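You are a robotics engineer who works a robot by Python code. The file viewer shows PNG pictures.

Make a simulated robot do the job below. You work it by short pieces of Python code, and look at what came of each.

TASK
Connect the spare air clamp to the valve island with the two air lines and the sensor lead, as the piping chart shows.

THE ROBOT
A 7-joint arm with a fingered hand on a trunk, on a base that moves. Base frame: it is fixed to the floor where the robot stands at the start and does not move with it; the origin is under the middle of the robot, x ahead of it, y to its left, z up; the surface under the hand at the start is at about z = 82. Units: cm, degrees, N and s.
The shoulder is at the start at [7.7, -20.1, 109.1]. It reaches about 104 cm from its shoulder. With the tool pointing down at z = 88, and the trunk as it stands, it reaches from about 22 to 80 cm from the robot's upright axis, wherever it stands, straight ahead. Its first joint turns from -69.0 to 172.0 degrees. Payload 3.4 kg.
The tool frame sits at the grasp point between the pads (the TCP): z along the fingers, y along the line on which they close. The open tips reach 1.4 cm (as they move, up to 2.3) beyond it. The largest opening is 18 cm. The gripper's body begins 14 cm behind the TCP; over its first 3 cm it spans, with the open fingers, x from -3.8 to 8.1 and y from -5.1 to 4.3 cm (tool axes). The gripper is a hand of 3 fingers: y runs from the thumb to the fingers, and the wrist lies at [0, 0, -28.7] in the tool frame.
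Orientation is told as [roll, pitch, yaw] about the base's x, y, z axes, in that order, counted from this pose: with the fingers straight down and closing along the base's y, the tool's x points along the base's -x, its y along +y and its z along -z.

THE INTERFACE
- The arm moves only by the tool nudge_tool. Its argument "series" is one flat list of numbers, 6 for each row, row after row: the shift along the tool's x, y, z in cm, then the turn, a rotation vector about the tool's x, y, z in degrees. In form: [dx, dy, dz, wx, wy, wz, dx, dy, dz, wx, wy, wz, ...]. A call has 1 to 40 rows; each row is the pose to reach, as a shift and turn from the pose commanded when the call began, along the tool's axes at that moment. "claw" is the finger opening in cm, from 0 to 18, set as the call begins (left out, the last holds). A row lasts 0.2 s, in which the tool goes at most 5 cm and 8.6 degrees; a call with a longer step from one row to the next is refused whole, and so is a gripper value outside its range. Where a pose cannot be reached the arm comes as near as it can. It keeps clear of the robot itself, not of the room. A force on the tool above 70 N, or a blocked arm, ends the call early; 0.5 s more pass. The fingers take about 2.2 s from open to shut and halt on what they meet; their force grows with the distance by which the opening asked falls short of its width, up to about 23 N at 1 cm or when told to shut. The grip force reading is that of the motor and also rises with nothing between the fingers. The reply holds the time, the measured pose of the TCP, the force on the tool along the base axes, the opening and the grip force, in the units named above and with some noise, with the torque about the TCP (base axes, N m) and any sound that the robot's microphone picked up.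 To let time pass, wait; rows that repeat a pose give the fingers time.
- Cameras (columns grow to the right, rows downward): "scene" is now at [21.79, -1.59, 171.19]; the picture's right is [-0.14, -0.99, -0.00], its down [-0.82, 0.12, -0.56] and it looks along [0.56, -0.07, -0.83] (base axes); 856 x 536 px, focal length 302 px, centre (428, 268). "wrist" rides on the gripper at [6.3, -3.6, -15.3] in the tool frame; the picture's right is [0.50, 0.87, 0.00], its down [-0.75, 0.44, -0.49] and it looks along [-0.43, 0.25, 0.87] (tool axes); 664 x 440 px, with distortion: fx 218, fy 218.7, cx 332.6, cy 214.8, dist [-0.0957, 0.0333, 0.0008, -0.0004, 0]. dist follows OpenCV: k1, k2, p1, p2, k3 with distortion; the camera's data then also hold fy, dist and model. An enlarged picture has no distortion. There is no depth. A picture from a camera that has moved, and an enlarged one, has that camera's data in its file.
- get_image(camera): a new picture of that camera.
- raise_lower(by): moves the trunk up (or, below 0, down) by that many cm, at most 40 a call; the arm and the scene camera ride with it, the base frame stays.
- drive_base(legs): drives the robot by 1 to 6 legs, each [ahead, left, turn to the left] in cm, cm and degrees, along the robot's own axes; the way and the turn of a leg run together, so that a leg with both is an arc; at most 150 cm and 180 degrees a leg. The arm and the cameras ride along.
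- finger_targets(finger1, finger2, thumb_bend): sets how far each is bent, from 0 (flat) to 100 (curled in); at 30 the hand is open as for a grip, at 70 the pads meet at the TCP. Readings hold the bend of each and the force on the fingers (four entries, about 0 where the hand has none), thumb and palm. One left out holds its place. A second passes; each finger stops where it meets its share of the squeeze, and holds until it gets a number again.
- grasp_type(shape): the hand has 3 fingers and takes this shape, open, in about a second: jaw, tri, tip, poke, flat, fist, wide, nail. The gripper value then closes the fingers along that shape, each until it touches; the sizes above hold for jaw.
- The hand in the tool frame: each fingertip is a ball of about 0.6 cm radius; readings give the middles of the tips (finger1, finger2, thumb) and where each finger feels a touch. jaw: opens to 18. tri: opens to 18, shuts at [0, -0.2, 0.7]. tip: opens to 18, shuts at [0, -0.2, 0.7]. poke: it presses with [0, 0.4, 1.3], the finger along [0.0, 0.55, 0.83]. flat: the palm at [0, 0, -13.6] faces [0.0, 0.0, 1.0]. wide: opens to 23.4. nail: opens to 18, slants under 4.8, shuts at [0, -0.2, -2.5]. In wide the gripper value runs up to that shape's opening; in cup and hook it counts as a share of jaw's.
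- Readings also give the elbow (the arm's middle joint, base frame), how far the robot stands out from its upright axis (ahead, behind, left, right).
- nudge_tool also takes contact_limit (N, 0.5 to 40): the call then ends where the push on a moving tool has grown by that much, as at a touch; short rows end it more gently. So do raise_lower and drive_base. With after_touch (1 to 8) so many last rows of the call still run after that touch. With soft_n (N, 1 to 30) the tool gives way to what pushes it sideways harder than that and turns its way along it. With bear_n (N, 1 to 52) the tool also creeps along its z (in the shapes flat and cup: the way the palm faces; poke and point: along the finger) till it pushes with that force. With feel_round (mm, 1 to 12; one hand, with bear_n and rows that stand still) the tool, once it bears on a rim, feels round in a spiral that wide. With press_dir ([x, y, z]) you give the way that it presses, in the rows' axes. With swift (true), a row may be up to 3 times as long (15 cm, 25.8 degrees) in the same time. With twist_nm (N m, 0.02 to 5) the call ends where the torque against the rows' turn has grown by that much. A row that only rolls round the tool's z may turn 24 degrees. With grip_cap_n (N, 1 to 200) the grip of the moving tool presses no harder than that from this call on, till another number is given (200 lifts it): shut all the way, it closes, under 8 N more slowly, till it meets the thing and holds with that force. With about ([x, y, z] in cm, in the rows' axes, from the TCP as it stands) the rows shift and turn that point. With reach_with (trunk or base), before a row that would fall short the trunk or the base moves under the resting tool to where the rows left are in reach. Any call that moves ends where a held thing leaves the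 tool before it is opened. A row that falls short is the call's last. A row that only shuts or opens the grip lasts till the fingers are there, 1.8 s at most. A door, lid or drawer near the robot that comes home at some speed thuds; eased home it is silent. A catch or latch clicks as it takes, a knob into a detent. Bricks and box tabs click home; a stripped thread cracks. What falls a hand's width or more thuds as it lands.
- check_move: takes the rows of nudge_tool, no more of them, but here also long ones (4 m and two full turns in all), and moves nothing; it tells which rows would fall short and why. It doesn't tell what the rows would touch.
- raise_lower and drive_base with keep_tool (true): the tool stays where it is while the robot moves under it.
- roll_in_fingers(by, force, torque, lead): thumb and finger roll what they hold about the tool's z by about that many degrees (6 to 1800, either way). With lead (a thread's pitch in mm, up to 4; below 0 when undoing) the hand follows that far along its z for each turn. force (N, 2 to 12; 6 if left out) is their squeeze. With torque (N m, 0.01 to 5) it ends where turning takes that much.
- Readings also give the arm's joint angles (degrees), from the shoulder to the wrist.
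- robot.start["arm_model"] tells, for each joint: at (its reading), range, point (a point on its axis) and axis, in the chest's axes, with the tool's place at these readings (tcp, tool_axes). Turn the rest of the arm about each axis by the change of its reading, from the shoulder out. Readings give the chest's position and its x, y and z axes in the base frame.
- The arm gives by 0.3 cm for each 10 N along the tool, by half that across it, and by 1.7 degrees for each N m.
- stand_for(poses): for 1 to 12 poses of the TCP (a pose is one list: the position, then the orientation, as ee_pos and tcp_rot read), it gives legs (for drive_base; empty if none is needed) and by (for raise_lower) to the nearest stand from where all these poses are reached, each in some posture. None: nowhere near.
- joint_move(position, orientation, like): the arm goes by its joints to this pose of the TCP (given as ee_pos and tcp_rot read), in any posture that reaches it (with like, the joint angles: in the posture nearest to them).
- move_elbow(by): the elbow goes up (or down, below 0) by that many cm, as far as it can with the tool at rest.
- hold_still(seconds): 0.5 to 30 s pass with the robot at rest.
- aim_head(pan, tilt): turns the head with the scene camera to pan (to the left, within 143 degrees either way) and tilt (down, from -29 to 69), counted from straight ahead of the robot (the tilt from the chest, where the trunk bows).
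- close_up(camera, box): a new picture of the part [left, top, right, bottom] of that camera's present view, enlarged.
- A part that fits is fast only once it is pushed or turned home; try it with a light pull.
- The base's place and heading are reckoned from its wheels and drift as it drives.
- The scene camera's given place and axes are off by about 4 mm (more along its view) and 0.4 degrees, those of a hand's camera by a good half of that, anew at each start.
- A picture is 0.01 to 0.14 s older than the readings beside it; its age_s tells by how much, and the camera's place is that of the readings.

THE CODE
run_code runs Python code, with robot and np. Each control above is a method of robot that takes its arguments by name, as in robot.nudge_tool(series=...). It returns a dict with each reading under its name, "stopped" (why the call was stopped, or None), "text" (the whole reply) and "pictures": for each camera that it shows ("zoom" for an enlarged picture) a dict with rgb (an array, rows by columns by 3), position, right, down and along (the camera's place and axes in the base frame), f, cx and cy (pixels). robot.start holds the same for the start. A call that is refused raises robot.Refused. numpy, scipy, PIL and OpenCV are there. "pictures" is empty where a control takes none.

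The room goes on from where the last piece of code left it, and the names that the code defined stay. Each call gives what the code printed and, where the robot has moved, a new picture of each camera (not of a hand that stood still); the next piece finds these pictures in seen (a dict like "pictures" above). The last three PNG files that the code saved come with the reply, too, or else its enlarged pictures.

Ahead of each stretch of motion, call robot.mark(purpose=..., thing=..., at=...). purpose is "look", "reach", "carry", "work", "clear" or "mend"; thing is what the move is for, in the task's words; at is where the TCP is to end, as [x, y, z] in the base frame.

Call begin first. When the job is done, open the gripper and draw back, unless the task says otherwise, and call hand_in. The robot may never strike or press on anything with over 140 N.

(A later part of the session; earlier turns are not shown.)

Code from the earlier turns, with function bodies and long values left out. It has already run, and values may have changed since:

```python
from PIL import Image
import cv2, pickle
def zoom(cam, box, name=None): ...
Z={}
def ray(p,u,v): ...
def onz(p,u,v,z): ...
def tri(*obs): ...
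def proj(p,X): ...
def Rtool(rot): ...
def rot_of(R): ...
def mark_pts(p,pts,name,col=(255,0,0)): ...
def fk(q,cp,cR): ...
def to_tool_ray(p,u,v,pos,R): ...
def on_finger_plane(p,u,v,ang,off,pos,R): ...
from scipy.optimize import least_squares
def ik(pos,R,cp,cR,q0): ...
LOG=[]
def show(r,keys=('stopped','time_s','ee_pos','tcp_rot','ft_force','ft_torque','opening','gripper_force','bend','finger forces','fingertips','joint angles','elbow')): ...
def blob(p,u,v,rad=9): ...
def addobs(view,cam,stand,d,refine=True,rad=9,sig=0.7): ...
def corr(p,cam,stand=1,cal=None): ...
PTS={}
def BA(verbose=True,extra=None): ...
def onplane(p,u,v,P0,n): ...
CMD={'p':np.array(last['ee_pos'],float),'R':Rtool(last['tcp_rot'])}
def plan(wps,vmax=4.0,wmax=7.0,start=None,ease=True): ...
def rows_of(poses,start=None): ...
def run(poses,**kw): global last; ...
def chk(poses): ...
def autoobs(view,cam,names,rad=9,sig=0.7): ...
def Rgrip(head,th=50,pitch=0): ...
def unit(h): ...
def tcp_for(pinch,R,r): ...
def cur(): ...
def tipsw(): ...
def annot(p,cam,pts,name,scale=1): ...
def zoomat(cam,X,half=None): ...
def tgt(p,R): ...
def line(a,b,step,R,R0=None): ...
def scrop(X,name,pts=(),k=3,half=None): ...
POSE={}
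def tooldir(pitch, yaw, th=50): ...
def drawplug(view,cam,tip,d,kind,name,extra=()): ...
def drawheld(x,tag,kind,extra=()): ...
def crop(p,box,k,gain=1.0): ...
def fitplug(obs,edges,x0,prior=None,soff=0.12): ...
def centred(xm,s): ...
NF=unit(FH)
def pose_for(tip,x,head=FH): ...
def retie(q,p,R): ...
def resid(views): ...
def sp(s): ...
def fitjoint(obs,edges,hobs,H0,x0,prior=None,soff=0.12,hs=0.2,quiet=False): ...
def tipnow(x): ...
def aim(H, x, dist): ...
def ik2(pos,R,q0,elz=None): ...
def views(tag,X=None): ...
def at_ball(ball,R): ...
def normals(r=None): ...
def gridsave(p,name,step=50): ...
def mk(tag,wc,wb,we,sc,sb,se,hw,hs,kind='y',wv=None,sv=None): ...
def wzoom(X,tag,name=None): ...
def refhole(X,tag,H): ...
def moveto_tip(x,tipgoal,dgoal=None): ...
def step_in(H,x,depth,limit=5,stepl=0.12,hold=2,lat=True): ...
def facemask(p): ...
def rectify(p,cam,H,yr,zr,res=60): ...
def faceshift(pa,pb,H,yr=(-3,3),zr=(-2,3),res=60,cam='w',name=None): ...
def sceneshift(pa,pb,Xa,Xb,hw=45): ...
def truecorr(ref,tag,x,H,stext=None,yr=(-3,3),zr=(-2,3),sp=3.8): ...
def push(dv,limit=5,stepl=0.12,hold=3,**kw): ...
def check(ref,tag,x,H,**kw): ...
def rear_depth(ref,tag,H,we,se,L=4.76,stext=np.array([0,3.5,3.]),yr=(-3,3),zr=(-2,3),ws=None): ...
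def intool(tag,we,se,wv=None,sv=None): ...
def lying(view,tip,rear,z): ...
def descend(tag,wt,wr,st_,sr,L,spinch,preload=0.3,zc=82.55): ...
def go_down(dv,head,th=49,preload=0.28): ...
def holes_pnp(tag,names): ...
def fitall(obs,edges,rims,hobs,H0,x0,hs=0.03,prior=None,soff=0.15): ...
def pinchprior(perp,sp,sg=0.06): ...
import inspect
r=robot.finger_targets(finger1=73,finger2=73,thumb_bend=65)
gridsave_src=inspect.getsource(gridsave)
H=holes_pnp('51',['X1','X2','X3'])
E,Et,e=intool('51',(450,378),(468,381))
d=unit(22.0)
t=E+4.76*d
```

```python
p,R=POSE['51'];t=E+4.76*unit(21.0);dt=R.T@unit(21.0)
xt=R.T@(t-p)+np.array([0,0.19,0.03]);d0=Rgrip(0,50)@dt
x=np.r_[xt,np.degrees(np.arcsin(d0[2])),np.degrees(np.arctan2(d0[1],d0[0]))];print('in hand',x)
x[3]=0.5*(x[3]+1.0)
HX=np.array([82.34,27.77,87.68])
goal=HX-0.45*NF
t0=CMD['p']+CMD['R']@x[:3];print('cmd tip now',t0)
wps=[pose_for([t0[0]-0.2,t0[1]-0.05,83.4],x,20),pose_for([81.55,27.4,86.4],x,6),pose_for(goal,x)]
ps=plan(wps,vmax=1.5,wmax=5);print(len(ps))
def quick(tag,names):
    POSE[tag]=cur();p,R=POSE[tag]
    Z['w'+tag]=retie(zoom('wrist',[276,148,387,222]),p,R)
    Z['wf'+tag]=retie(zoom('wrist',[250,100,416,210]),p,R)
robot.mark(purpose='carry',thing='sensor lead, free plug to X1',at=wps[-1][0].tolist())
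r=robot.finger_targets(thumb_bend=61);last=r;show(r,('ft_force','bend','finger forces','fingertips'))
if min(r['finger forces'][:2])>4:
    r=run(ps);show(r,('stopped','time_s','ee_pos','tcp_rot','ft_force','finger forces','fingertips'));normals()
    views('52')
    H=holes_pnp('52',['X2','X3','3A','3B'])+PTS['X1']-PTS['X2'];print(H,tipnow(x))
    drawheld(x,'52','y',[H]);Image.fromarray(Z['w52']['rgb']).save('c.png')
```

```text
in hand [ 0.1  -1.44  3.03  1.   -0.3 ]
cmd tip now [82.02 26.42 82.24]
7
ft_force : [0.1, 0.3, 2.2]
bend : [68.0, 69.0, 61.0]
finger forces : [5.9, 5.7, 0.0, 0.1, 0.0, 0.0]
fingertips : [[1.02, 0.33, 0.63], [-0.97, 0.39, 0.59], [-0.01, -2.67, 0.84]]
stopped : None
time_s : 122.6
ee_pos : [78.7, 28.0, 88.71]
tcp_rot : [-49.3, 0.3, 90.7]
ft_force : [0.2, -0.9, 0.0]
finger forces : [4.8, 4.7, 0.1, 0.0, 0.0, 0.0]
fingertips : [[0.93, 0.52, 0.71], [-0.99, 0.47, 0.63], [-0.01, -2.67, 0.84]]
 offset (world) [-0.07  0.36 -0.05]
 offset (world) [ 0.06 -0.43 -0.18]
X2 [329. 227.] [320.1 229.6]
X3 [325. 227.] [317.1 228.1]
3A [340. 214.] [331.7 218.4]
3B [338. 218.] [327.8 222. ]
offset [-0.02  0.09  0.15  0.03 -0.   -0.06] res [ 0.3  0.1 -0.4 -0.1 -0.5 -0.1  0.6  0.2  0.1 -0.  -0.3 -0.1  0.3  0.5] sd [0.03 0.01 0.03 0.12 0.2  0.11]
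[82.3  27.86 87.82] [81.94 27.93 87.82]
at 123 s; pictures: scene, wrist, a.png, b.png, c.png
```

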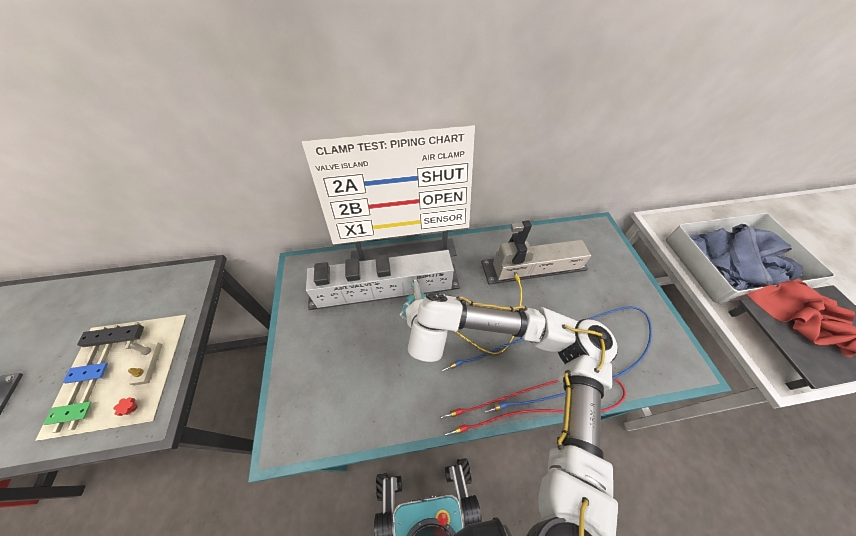

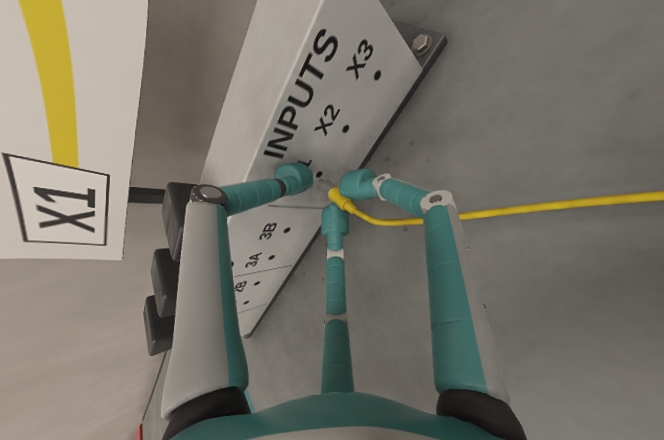

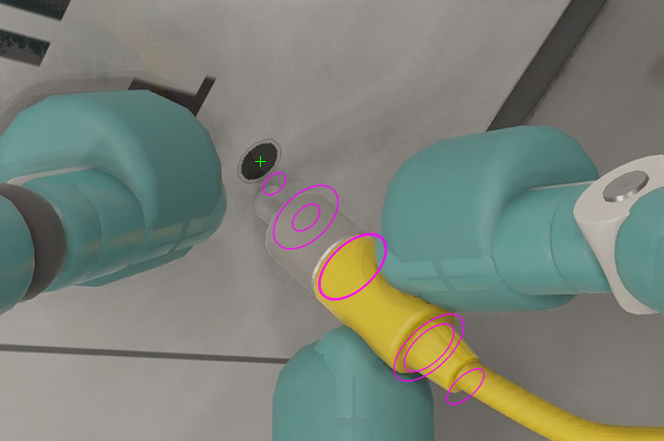

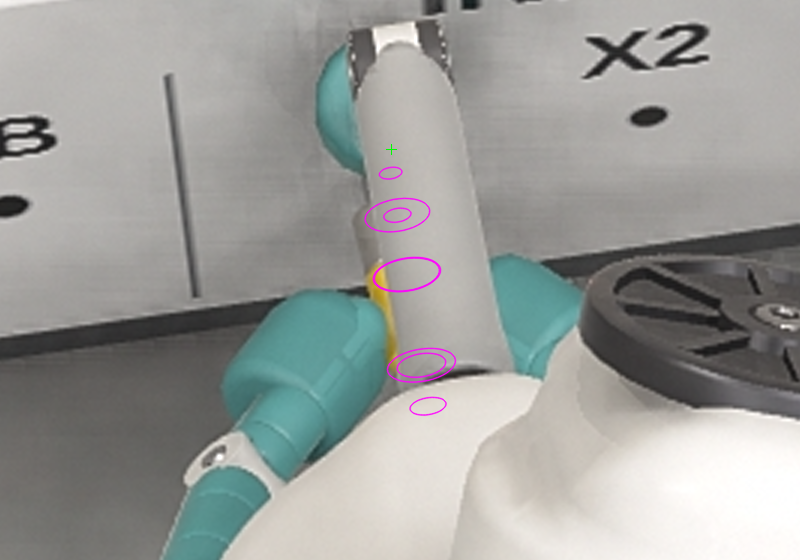

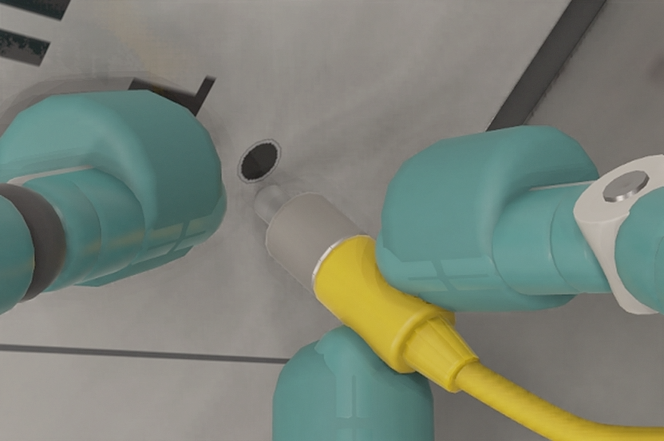

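```python
def pshift(a,b,box,m=16):
    x0,y0,x1,y1=box;T=cv2.GaussianBlur(a['rgb'],(0,0),1)[y0:y1,x0:x1];S=cv2.GaussianBlur(b['rgb'],(0,0),1)[y0-m:y1+m,x0-m:x1+m]
    c=cv2.matchTemplate(S,T,cv2.TM_CCOEFF_NORMED);j,i=np.unravel_index(c.argmax(),c.shape);return np.array([i-m,j-m]),float(c.max())
def wnow():
    z=zoom('wrist',[276,148,387,222]);z['rgb']=(255*(z['rgb']/255.)**0.75).astype(np.uint8);return z
zn=wnow();sf,c1=pshift(Z['w52'],zn,(258,190,372,300));sr,c2=pshift(Z['w52'],zn,(425,325,500,400));print(sf,c1,sr,c2)
qs=corr(Z['s52'],'s');hs=proj(qs,H)+(np.array([648,117])-proj(qs,H+PTS['X2']-PTS['X1']))
F=lambda L:[tuple(np.array(u)+sf) for u in L]
obs,edges,hobs=mk('52',F([(272,255),(290,273),(310,290),(325,199),(345,217),(360,231)]),[],tuple(np.array((468,376))+sr),[(353,220),(360,255)],[(368,282)],None,(260,161),tuple(hs),'y','w52','s52')
obs+=[('w52','w','52',0.1,*(np.array((267,196))+sf),.04)]
x52,H52=fitall(obs,edges,[],hobs,H,x,prior=pinchprior(0.1,3.2,0.1))
err=H52-tipnow(x52);lat=err-(err@NF)*NF
if np.linalg.norm(lat)<0.5 and abs(x52[3]-x[3])<8:
    g1=moveto_tip(x52,H52-0.22*NF,NF);g2=(g1[0]+0.22*NF,g1[1]);g3=(g1[0]+0.55*NF+[0,0,.04],g1[1])
    robot.mark(purpose='work',thing='sensor lead into X1',at=(g1[0]+1.2*NF).tolist())
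    r=run([g1,g1]+line(g1[0],g2[0],.12,g1[1])+line(g2[0],g3[0],.11,g1[1])+[g3]*2,contact_limit=6)
    show(r,('stopped','time_s','ee_pos','mean force','ft_force','finger forces','fingertips'));normals()
    views('53')
```

```text
[0 0] 0.9997379183769226 [0 0] 0.9998441338539124
fit [-0.24 -1.42  3.21  0.96  4.41 82.3  27.85 87.82  0.07  0.06] 
res [-0.7  0.4 -0.7  0.8 -0.1  0.6 -0.2  0.4 -0.1 -0.8 -0.2  0.8 -0.5  0.   0.  -0.1 -0.   0.5  0.4  0.  -0.2  0.   0.7  1.2 -0.4]
hole - tip [ 0.25 -0.42  0.13] sd [0.04 0.03 0.06] axis heading 5.1 pitch 0.2 sd [1.12 0.58]
pinch s 3.1763572961029127 perp [0.04 0.16 0.15]
stopped : None
time_s : 124.9
ee_pos : [79.24, 27.66, 88.8]
mean force : [-1.85, -0.46, -0.32]
ft_force : [-2.8, -0.8, -0.3]
finger forces : [5.1, 4.8, 0.0, 0.0, 0.1, 0.0]
fingertips : [[1.08, 0.64, 0.7], [-1.01, 0.72, 0.72], [-0.01, -2.67, 0.84]]
 offset (world) [0.06 0.49 0.  ]
 offset (world) [-0.09 -0.52  0.06]
at 125 s; pictures: scene, wrist, a.png, b.png
```

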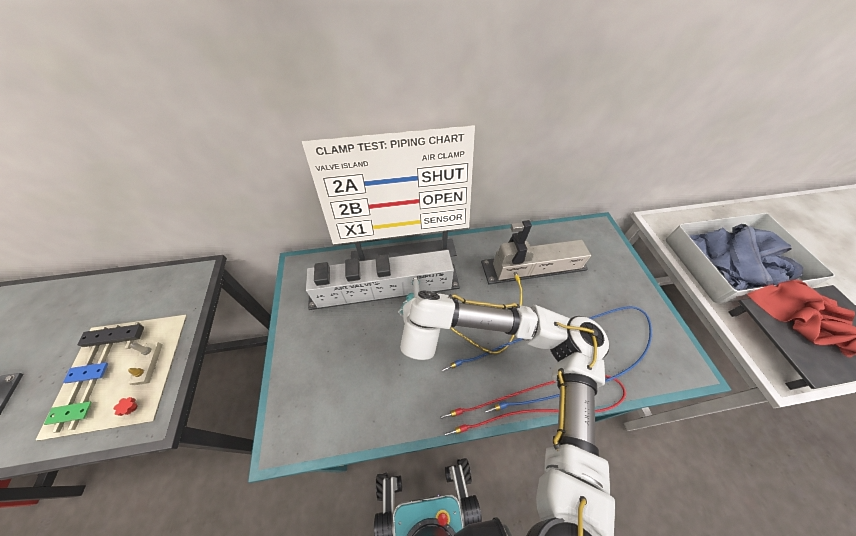

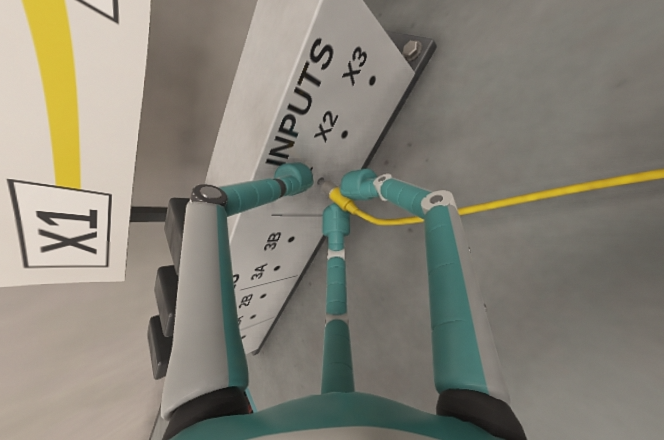

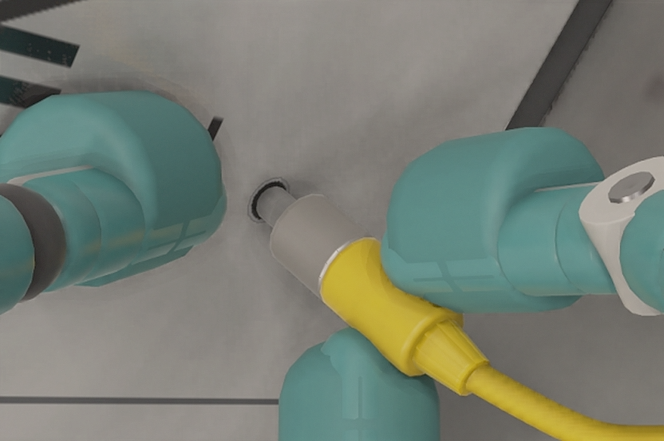

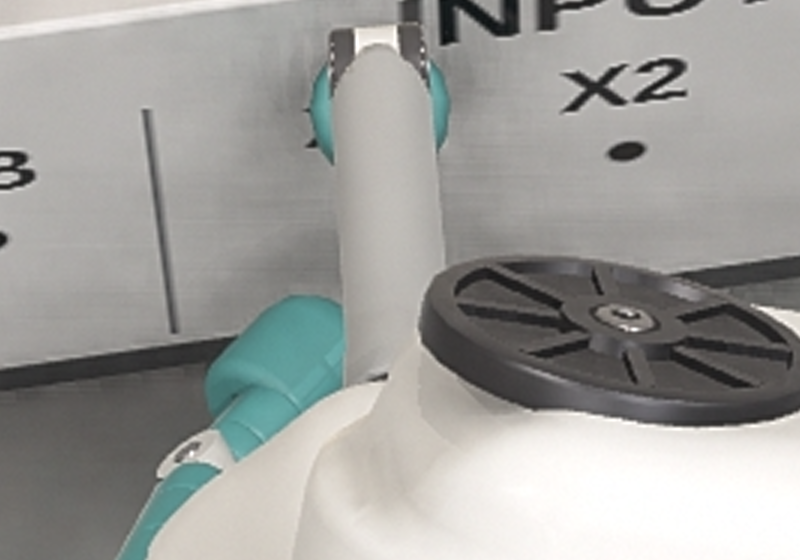

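```python
r=push(0.45*NF+[0,0,0.17],limit=6,stepl=0.11,hold=2);normals()
views('54')
H54=holes_pnp('54',['X2','X3','3A','3B'])+PTS['X1']-PTS['X2'];print(H54,tipsw())
```

```text
stopped None | F [-7.37, -0.86, -0.78] | fingers [5.3, 4.7, 0.1, 0.0, 3.0, 0.0] [[1.05, 0.75, 0.71], [-0.91, 0.83, 0.64], [0.01, -2.42, 0.73]]
 offset (world) [0.07 0.48 0.03]
 offset (world) [ 0.06 -0.34 -0.03]
 offset (world) [ 0.68  0.34 -0.2 ]
X2 [329. 227.] [319. 220.]
X3 [325. 228.] [317.2 217. ]
3A [340. 214.] [328.6 214.4]
3B [337. 217.] [324.9 216.8]
offset [-0.   -0.02  0.25  0.02 -0.   -0.06] res [ 0.   0.  -0.2 -0.  -0.3  0.1  0.5 -0.1  0.1 -0.  -0.3 -0.  -0.1  0.8] sd [0.02 0.01 0.03 0.12 0.2  0.11]
[82.33 27.75 87.92] [[79.32 26.75 88.11]
 [79.35 28.71 88.09]
 [81.48 27.65 90.49]]
at 127 s; pictures: scene, wrist, a.png, b.png
```

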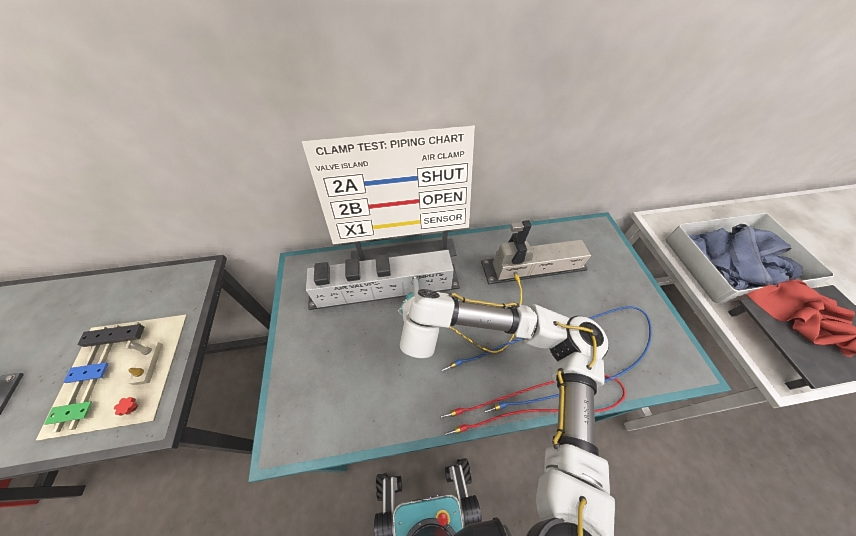

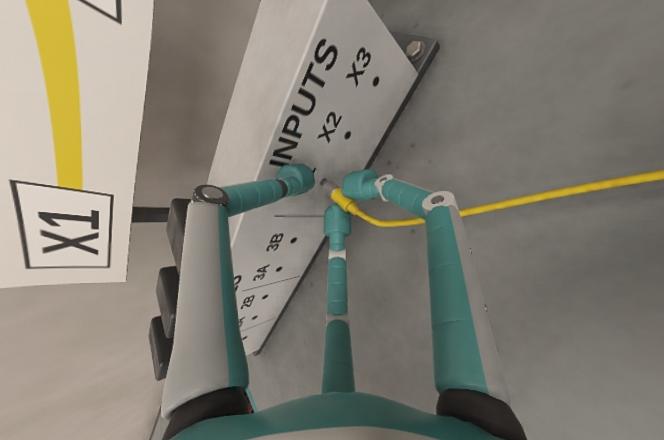

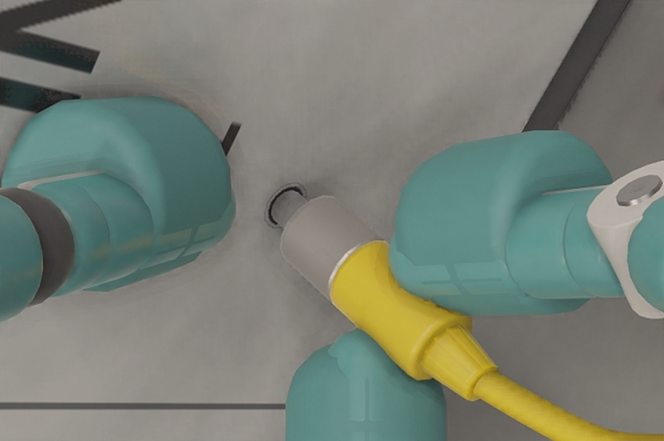

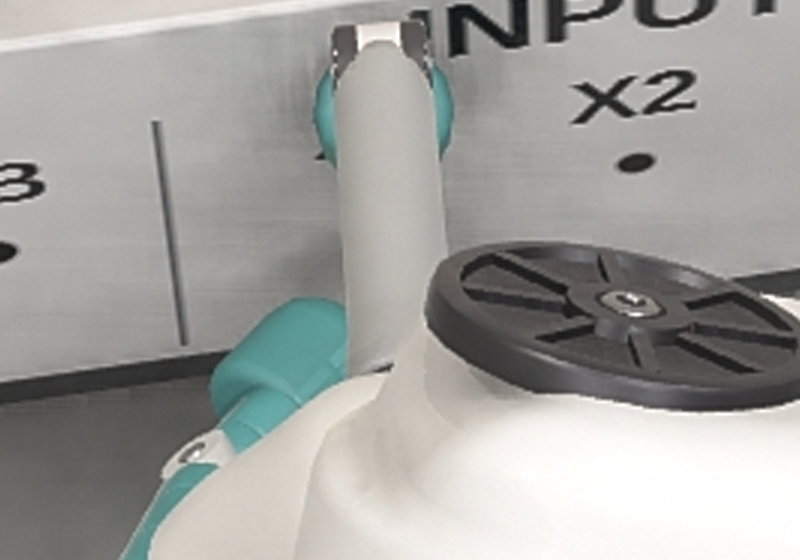

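```python
r=robot.finger_targets(thumb_bend=66);last=r;show(r,('ft_force','bend','finger forces','fingertips'))
r=push(0.3*NF+[0,0,0.03],limit=5,stepl=0.1,hold=2);normals()
views('55')
H55=holes_pnp('55',['X2','X3','3A','3B'])+PTS['X1']-PTS['X2'];print(H55,tipsw())
p,R=cur()
for dep in (0.3,0.45,0.6):
    print(dep,proj(corr(Z['w55'],'w'),H55-(4.76-dep)*NF))
```

```text
ft_force : [-5.2, -0.2, 0.4]
bend : [67.0, 68.0, 66.0]
finger forces : [5.3, 4.7, 0.1, 0.1, 0.0, 0.1]
fingertips : [[1.05, 0.75, 0.71], [-0.91, 0.83, 0.64], [-0.06, -1.57, 0.78]]
stopped None | F [-5.54, -0.15, -0.33] | fingers [5.1, 4.5, 0.0, 0.0, 0.0, 0.0] [[1.05, 0.75, 0.71], [-0.91, 0.83, 0.64], [-0.06, -1.57, 0.78]]
 offset (world) [-0.03  0.45 -0.08]
 offset (world) [ 0.01 -0.49 -0.07]
X2 [328. 227.] [312.7 226.5]
X3 [324. 227.] [309.3 226.6]
3A [340. 214.] [327.5 215. ]
3B [337. 217.] [323.  217.8]
offset [ 0.1   0.09  0.16  0.03 -0.   -0.  ] res [ 0.1  0.2 -0.2 -0.2 -0.4 -0.2  0.4  0.2  0.2 -0.  -0.   0.3  0.3  0.5] sd [0.02 0.01 0.03 0.12 0.2  0.11]
[82.43 27.86 87.84] [[79.92 26.87 88.06]
 [79.94 28.83 88.04]
 [81.57 27.88 89.75]]
0.3 [507.54 400.1 ]
0.45 [499.9  393.35]
0.6 [492.32 386.66]
at 129 s; pictures: scene, wrist, a.png, b.png
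```

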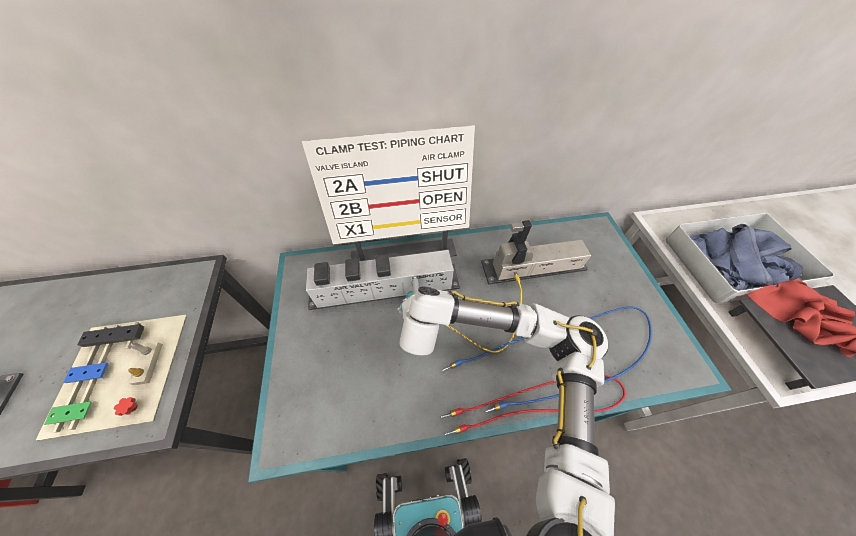

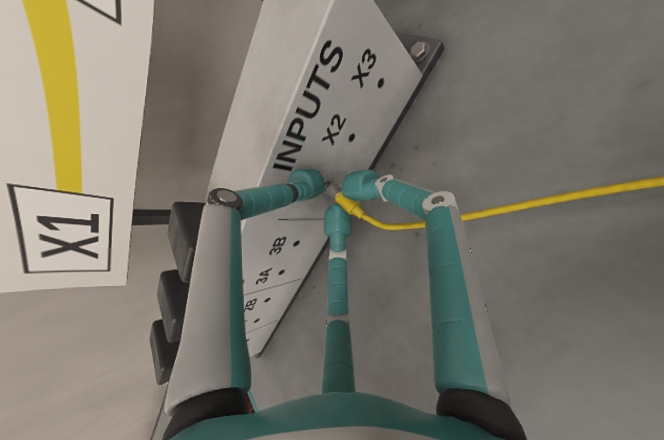

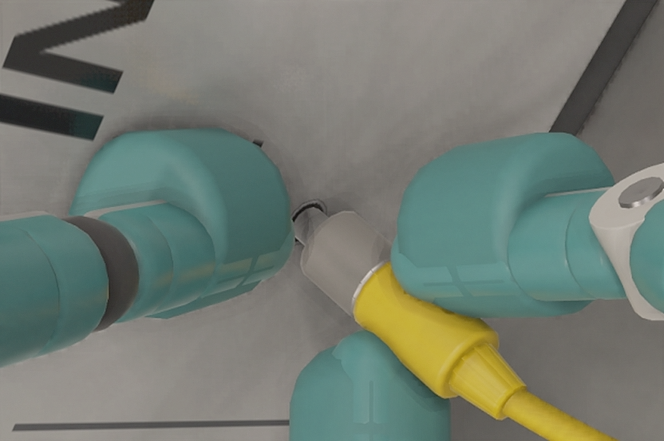

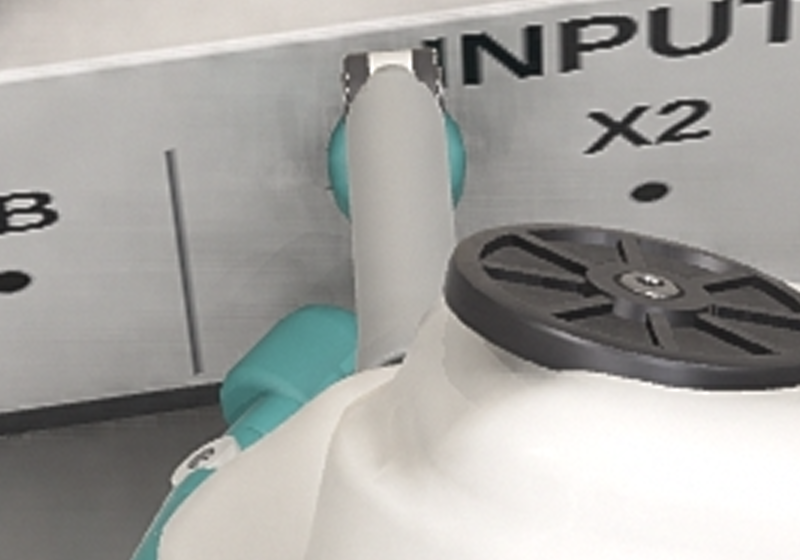

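```python
r=push([0,0,-0.17],limit=None,stepl=0.2,hold=0)
r=robot.finger_targets(finger1=78,finger2=78);last=r;show(r,('ft_force','bend','finger forces','fingertips'));normals()
fx=-r['ft_force'][0];fy=np.mean(np.array(r['fingertips'])[:2,1])
r=push(np.clip((8.0-fx)/10,0,0.25)*NF+[0,0,-((0.79-fy)*0.755-0.17)],limit=None,stepl=0.1,hold=2);normals()
views('56')
H56=holes_pnp('56',['X2','X3','3A','3B'])+PTS['X1']-PTS['X2'];print(H56,tipsw())
for dep in (0.3,0.45,0.6):
    print(dep,proj(corr(Z['w56'],'w'),H56-(4.76-dep)*NF))
```

```text
stopped None | F [-4.8, -0.8, -0.2] | fingers [5.4, 4.4, 0.0, 0.0, 0.0, 0.1] [[1.05, 0.75, 0.71], [-0.91, 0.83, 0.64], [-0.06, -1.57, 0.78]]
ft_force : [-6.4, 0.1, 0.1]
bend : [69.0, 69.0, 66.0]
finger forces : [8.1, 7.5, 0.0, 0.0, 0.0, 0.0]
fingertips : [[0.96, 0.33, 0.66], [-0.87, 0.46, 0.51], [-0.06, -1.57, 0.78]]
 offset (world) [-0.1   0.3   0.06]
 offset (world) [ 0.1  -0.37 -0.03]
stopped None | F [-7.7, -0.83, 0.1] | fingers [8.3, 7.5, 0.1, 0.0, 0.0, 0.1] [[0.96, 0.33, 0.66], [-0.87, 0.46, 0.51], [-0.06, -1.57, 0.78]]
 offset (world) [-0.11  0.24  0.02]
 offset (world) [ 0.04 -0.37 -0.05]
X2 [329. 227.] [320.7 226.8]
X3 [324. 227.] [317.4 226.8]
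3A [340. 214.] [333.8 214.2]
3B [337. 217.] [329.3 217.6]
offset [ 0.03  0.05  0.09 -0.01 -0.   -0.07] res [ 0.2  0.  -0.3 -0.  -0.4  0.1  0.5 -0.1 -0.1 -0.  -0.3  0.1  0.2  0.3] sd [0.02 0.01 0.03 0.12 0.2  0.11]
[82.36 27.82 87.77] [[80.08 26.94 88.1 ]
 [80.01 28.78 88.09]
 [81.49 27.87 89.44]]
0.3 [498.64 396.54]
0.45 [490.93 389.74]
0.6 [483.29 383.01]
at 132 s; pictures: scene, wrist, a.png, b.png
```

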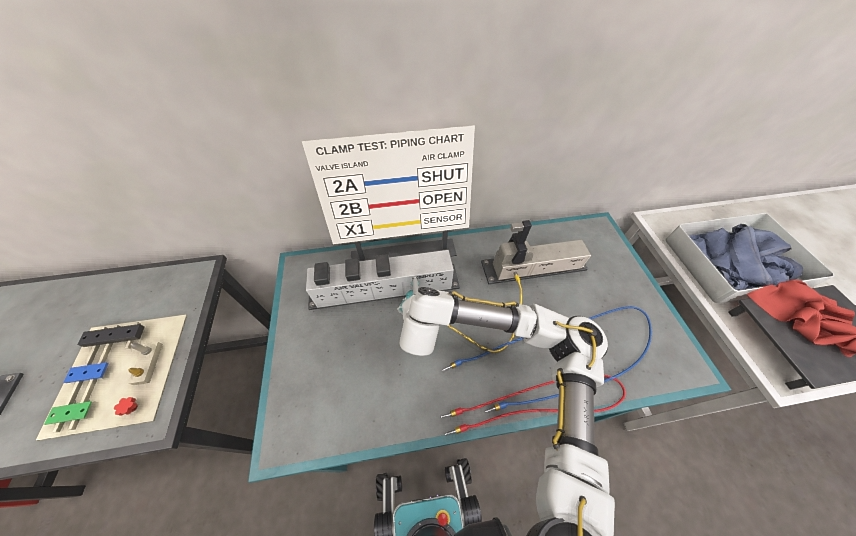

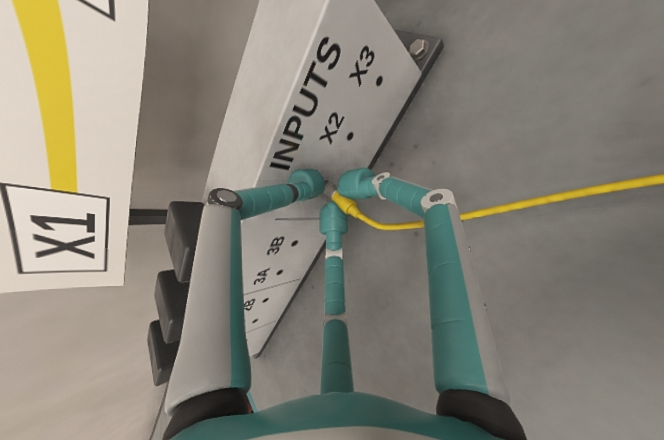

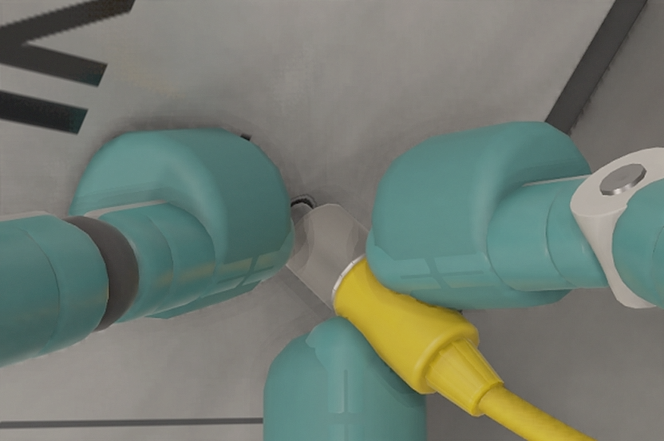

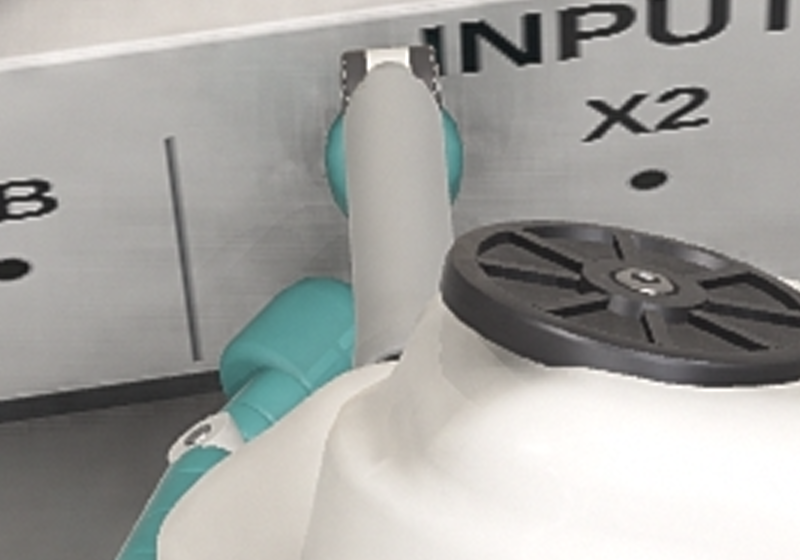

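```python
HXc=np.array([82.25,27.70,87.68])
R66=Rgrip(0.5,66);c=HXc-(3.1-0.44)*NF+[0,0,-0.08]
g=(c-R66@np.array([0,0.15,0.7]),R66)
ps=plan([g],vmax=1,wmax=5);chk(ps);print(CMD['p'],g[0])
r=robot.finger_targets(finger1=65,finger2=65);last=r;show(r,('ft_force','bend','finger forces','fingertips'))
r=run(ps,contact_limit=3);show(r,('stopped','time_s','ee_pos','tcp_rot','ft_force','finger forces','fingertips','joint angles'))
views('57')
H57=holes_pnp('57',['X2','X3','3A','3B'])+PTS['X1']-PTS['X2'];print(H57,tipsw())
drawplug('w57','w',H57+0.44*NF,NF,'y','c.png',[H57])
```

```text
every row is in reach
fingertips at the last pose, as now bent (base frame): [[79.5, 26.7, 87.6], [79.4, 28.6, 87.5], [80.4, 27.7, 89.2]]
[80.14 27.68 88.67] [79.01 27.67 88.02]
ft_force : [-2.1, -0.4, 0.8]
bend : [65.0, 65.0, 66.0]
finger forces : [0.0, 0.1, 0.1, 0.0, 2.5, 0.0]
fingertips : [[1.64, 0.7, 0.58], [-1.69, 0.86, 0.54], [-0.02, -1.34, 0.7]]
stopped : None
time_s : 134.6
ee_pos : [79.05, 27.81, 88.09]
tcp_rot : [-66.2, 0.1, 90.3]
ft_force : [0.1, -0.9, -0.2]
finger forces : [0.0, 0.0, 0.1, 0.1, 0.0, 0.1]
fingertips : [[1.47, 0.9, 0.66], [-1.63, 0.81, 0.67], [0.06, -1.52, 0.77]]
joint angles : [87.6, 37.7, -81.1, 126.1, -164.1, 89.6, 82.2]
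X2 [328. 227.] [315.3 223.5]
X3 [324. 227.] [312.  223.3]
3A [340. 214.] [329.6 213.4]
3B [337. 218.] [325.2 216. ]
offset [ 0.04  0.05  0.17  0.02 -0.   -0.02] res [ 0.4  0.2 -0.4 -0.2 -0.6 -0.2  0.6  0.2  0.1 -0.  -0.1  0.1  0.2  0.6] sd [0.03 0.01 0.02 0.09 0.2  0.14]
[82.37 27.82 87.85] [[79.3  26.34 87.  ]
 [79.33 29.44 87.08]
 [80.37 27.76 89.17]]
at 135 s; pictures: scene, wrist, a.png, b.png, c.png
```

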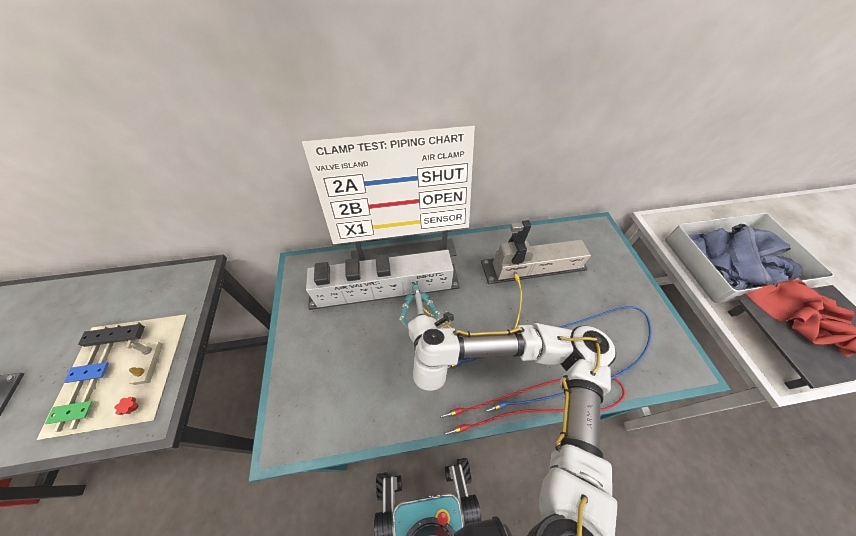

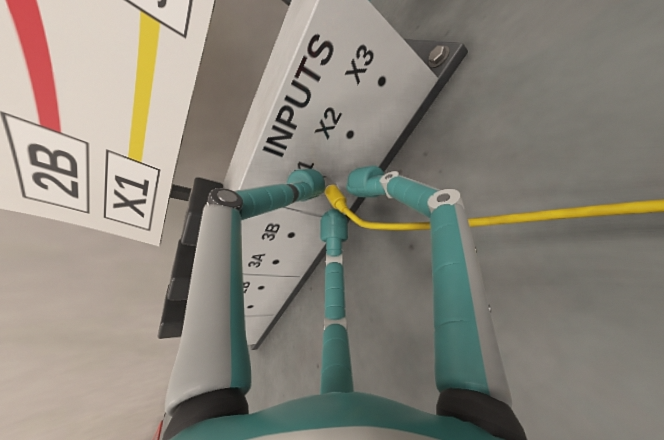

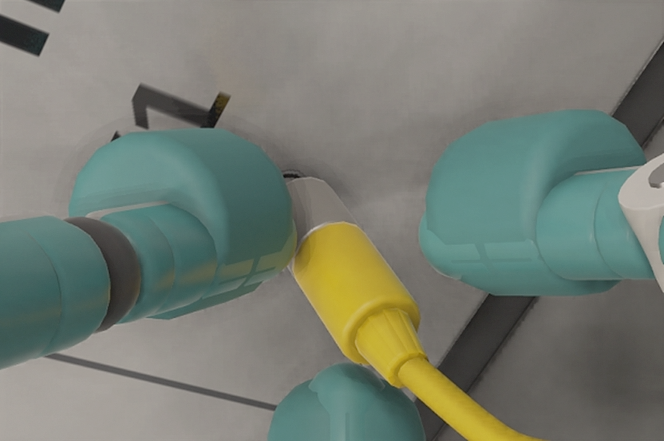

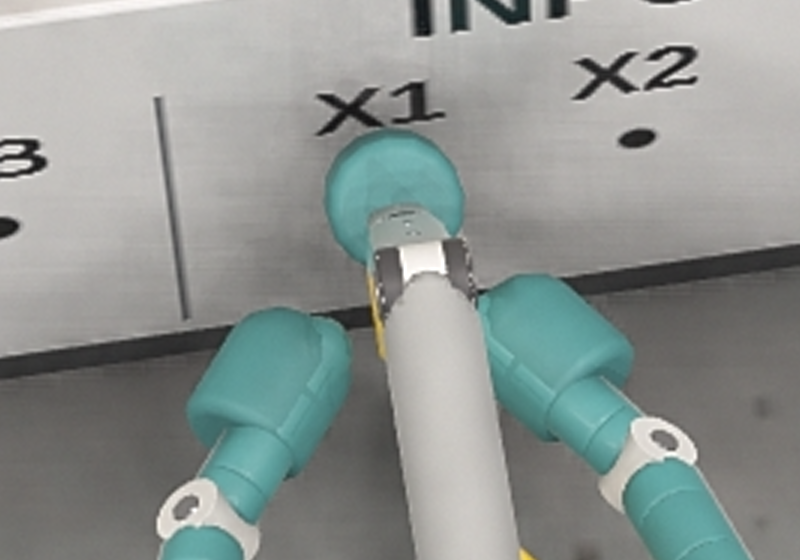

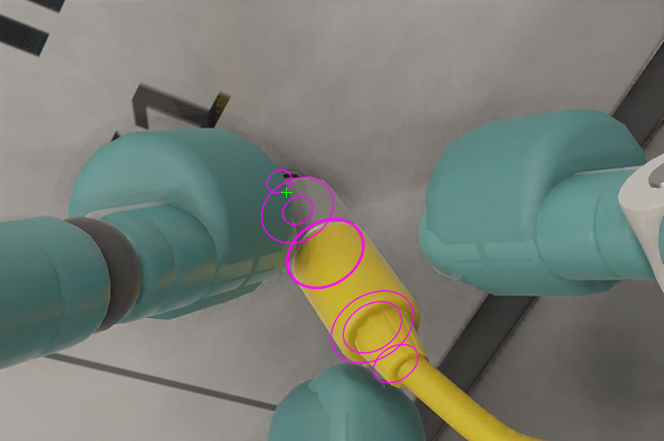

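```python
r=run([(CMD['p'],CMD['R'])]*4,claw=0);show(r,('ft_force','finger forces','fingertips','opening'));normals()
ff=r['finger forces']
if min(ff[0],ff[1],ff[4])>10:
    c0=CMD['p'].copy()
    r=push(1.3*NF+[0,0,0.08],limit=19,stepl=0.15,hold=2);print(r['text'][-600:])
views('58')
```

```text
ft_force : [3.4, -0.1, 2.1]
finger forces : [21.5, 18.6, 0.1, 0.1, 20.6, 0.0]
fingertips : [[0.94, 0.58, 0.74], [-0.65, 0.37, 0.54], [0.0, -0.68, 0.57]]
opening : 1.0
 offset (world) [0.01 0.26 0.17]
 offset (world) [ 0.1  -0.21  0.01]
 offset (world) [ 0.07 -0.05 -0.19]
stopped stopped in row 11: the force on the tool changed by as much as was asked; the commanded pose now lies on the row's line, as far along as the tool got | F [-17.54, -1.39, 3.28] | fingers [22.8, 20.4, 0.0, 0.0, 22.7, 0.1] [[0.99, 0.67, 0.79], [-0.68, 0.57, 0.6], [-0.05, -0.62, 0.43]]
, [0.08, -0.42, 0.75]]
joint angles: [87.5, 37.7, -80.7, 125.4, -163.7, 88.8, 81.6]
elbow: [49.97, -7.78, 102.43]
joints allow a turn about the tool's z of: [90.0, -320.0]
trunk travel left (down, up): [-20.2, 34.1]
robot x, y, heading: [10.93, 33.35, -0.4]
stands out: [70.0, 27.3, 26.4, 48.7]
chest position: [16.8, 33.01, 109.49]
chest axes: [[0.9816, -0.0054, -0.191], [0.0062, 1.0, 0.0037], [0.191, -0.0049, 0.9816]]
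head pan, tilt: [-7.9, 55.6]
stopped in row 11: the force on the tool changed by as much as was asked; the commanded pose now lies on the row's line, as far along as the tool got
at 139 s; pictures: scene, wrist, a.png, b.png
```

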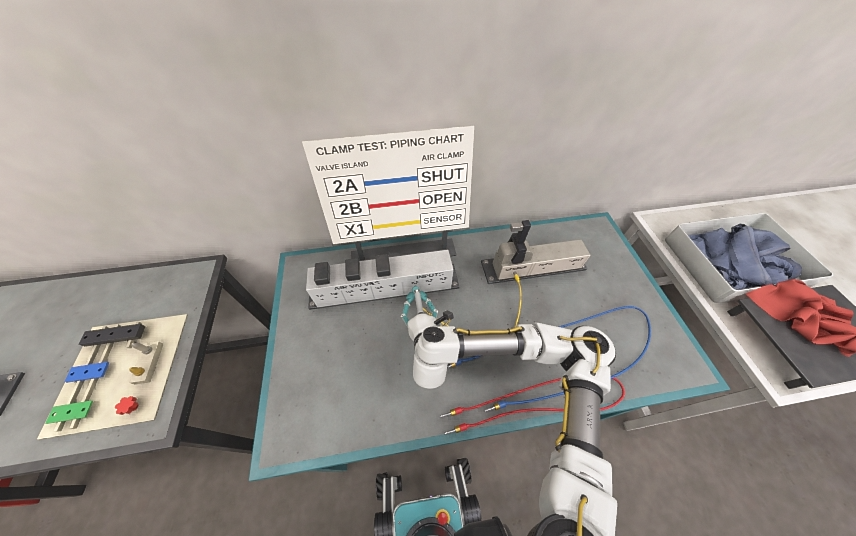

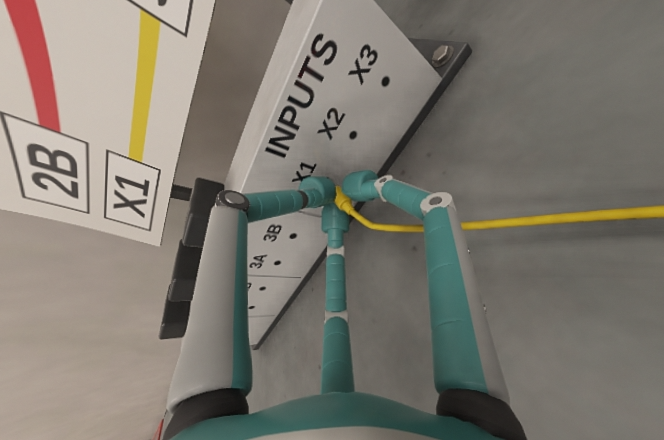

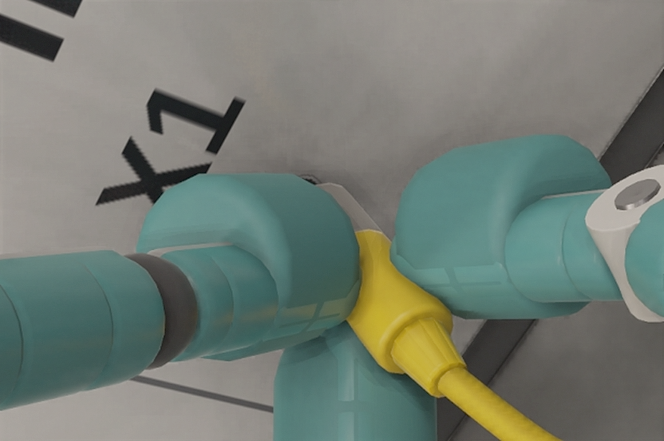

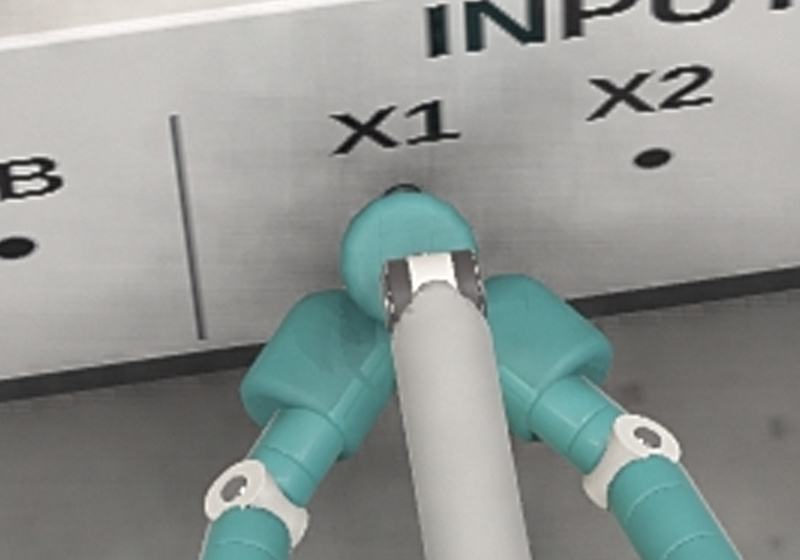

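```python
H58=holes_pnp('58',['X2','X3','3A','3B'])+PTS['X1']-PTS['X2'];print(H58,tipsw(),last['ft_torque'],cur()[0],CMD['p'],last['tcp_rot'])
def portfit(tag,H,rear,edges,x0=(0.5,0,0),L=4.76,srear=None,pr=None):
    q=corr(Z['w'+tag],'w')
    def geo(x):
        d=np.array([np.cos(np.radians(x[1]))*np.cos(np.radians(x[2])),np.cos(np.radians(x[1]))*np.sin(np.radians(x[2])),np.sin(np.radians(x[1]))]);return H+x[0]*d,d
    def f(x):
        t,d=geo(x);res=[]
        for s,u,v,sg in rear: res+=list((proj(q,t-s*d)-(u+.5,v+.5))/sg)
        for rad,u,v in edges:
            o,e=ray(q,u+.5,v+.5);n=np.cross(e,d);n/=np.linalg.norm(n);res.append((abs((t-o)@n)-rad)/.02)
        res+=[x[1]/8,(x[2]-.5)/8]
        if pr: res+=list(pr(t,d))
        return np.array(res)
    s=least_squares(f,x0);print('depth,pitch,heading',s.x,'res',s.fun.round(1),'sd',np.sqrt(np.diag(np.linalg.inv(s.jac.T@s.jac))))
    return geo(s.x)
tw=tipsw();mid=tw[:2].mean(0)*2/3+tw[2]/3
def pr(t,d):
    c=t-((t-mid)@d)*d;return [(c[1]-mid[1])/0.06]
t,d=portfit('58',H58,[(4.76,452,381,2),(3.96,418,342,3)],[(.57,345,191),(.57,372,224),(.59,388,241),(.59,362,340)],pr=pr)
print('mid',mid,'axis there',t-((t-mid)@d)*d,'s',(t-mid)@d)
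drawplug('w58','w',t,d,'y','c.png',[H58])
t,d=portfit('57',H57,[(4.76,413,371,2),(3.96,383,330,3)],[(.57,330,186),(.57,350,214),(.59,375,250),(.59,410,297),(.59,300,283),(.59,340,345)])
for l in LOG[28:36]: print(l['time_s'],l['ee_pos'],l['tcp_rot'],l.get('mean force'),l['ft_torque'],l['fingertips'])
```

```text
X2 [327. 227.] [303.5 225.6]
X3 [324. 227.] [299.  227.1]
3A [340. 214.] [324.3 211. ]
3B [337. 218.] [317.9 214.5]
offset [ 0.18  0.16  0.22 -0.01 -0.   -0.03] res [ 0.4  0.2 -0.4 -0.2 -0.7 -0.1  0.6  0.1 -0.1 -0.  -0.2  0.6  0.5  0.7] sd [0.03 0.01 0.02 0.1  0.2  0.13]
[82.51 27.93 87.9 ] [[79.9  27.02 87.33]
 [79.75 28.69 87.49]
 [80.09 28.07 88.65]] [-0.04, -0.04, -0.01] [79.44 28.01 88.26] [79.46 27.68 88.05] [-65.9, 0.1, 90.5]
depth,pitch,heading [ 0.48  9.66 -0.06] res [-0.7  0.2  0.4  0.3  0.1 -0.6 -0.8 -0.2  1.2 -0.1  0. ] sd [0.12 2.3  1.16]
mid [79.91 27.93 87.82] axis there [79.97 27.93 87.47] s 3.0479201622495427
depth,pitch,heading [ 0.71  8.37 -2.73] res [-1.   0.2  0.2  0.7  1.3  0.9 -0.9 -0.7 -0.2  0.4  1.  -0.4] sd [0.19 3.49 2.06]
71.0 [78.78, -5.28, 88.66] [-65.8, 0.3, 90.2] [0.32, -0.93, 2.99] [0.0, -0.02, -0.02] [[0.54, 0.09, 0.52], [-0.72, -0.31, 0.52], [-0.04, 0.12, 0.36]]
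72.2 [78.35, -5.3, 89.3] [-65.8, 0.2, 90.3] None [0.01, 0.01, 0.0] [[1.52, 0.92, 0.67], [-1.62, 0.88, 0.6], [0.06, -1.9, 0.68]]
74.2 [80.04, -5.22, 88.17] [-66.0, 0.2, 90.1] None [0.0, 0.0, 0.03] [[1.52, 0.92, 0.67], [-1.62, 0.88, 0.6], [0.06, -1.9, 0.68]]
76.2 [79.94, -5.13, 88.18] [-66.1, 0.3, 90.1] [0.96, -0.37, 0.9] [0.0, -0.03, -0.03] [[0.85, 0.56, 0.72], [-0.84, 0.51, 0.66], [-0.01, -0.9, 0.65]]
78.3 [80.29, -5.2, 88.4] [-65.4, 0.2, 90.1] [-10.81, 0.02, -0.35] [0.0, 0.03, -0.02] [[0.87, 0.52, 0.63], [-0.76, 0.64, 0.64], [-0.08, -0.64, 0.55]]
80.0 [80.04, -5.31, 88.47] [-66.0, 0.2, 90.3] [8.11, 0.05, -1.16] [-0.02, -0.01, 0.03] [[0.92, 0.51, 0.71], [-0.71, 0.52, 0.64], [0.02, -0.88, 0.55]]
81.2 [79.96, -5.27, 88.39] [-65.9, 0.2, 90.2] [0.41, 0.51, -0.22] [0.0, 0.0, 0.0] [[1.62, 0.95, 0.67], [-1.48, 0.84, 0.67], [0.03, -1.67, 0.7]]
85.1 [50.32, 20.67, 85.72] [-49.4, 0.0, 175.3] None [-0.01, -0.01, 0.0] [[1.62, 0.95, 0.67], [-1.48, 0.84, 0.67], [-0.09, -1.81, 0.67]]
at 139 s; pictures: c.png
```

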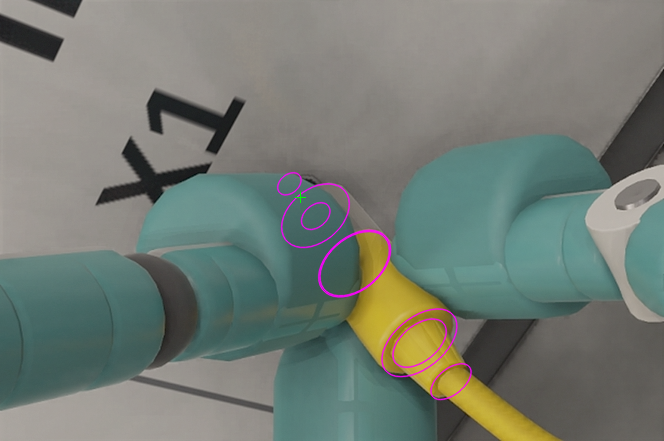

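```python
r=push(np.array([0,0,0.3])+0.05*NF,limit=None,stepl=0.1,hold=2)
if 'snap' not in r['text']:
    F=np.array(r['mean force'])
    if abs(F[2])<2.2:
        r=push(np.clip((19+F[0])/16.5+0.15,0.1,0.7)*NF+[0,0,0.04*F[2]+0.03],limit=None,stepl=0.12,hold=2)
views('59')
```

```text
stopped None | F [-5.88, -1.29, 0.08] | fingers [23.3, 20.9, 0.1, 0.0, 19.5, 0.1] [[0.99, 0.67, 0.79], [-0.68, 0.57, 0.6], [-0.02, -0.5, 0.4]]
stopped None | F [-15.45, -2.13, 1.88] | fingers [23.8, 23.0, 0.0, 0.0, 21.8, 0.1] [[0.95, 0.92, 0.76], [-0.73, 0.59, 0.64], [0.04, -0.43, 0.25]]
at 142 s; pictures: scene, wrist, a.png, b.png
```

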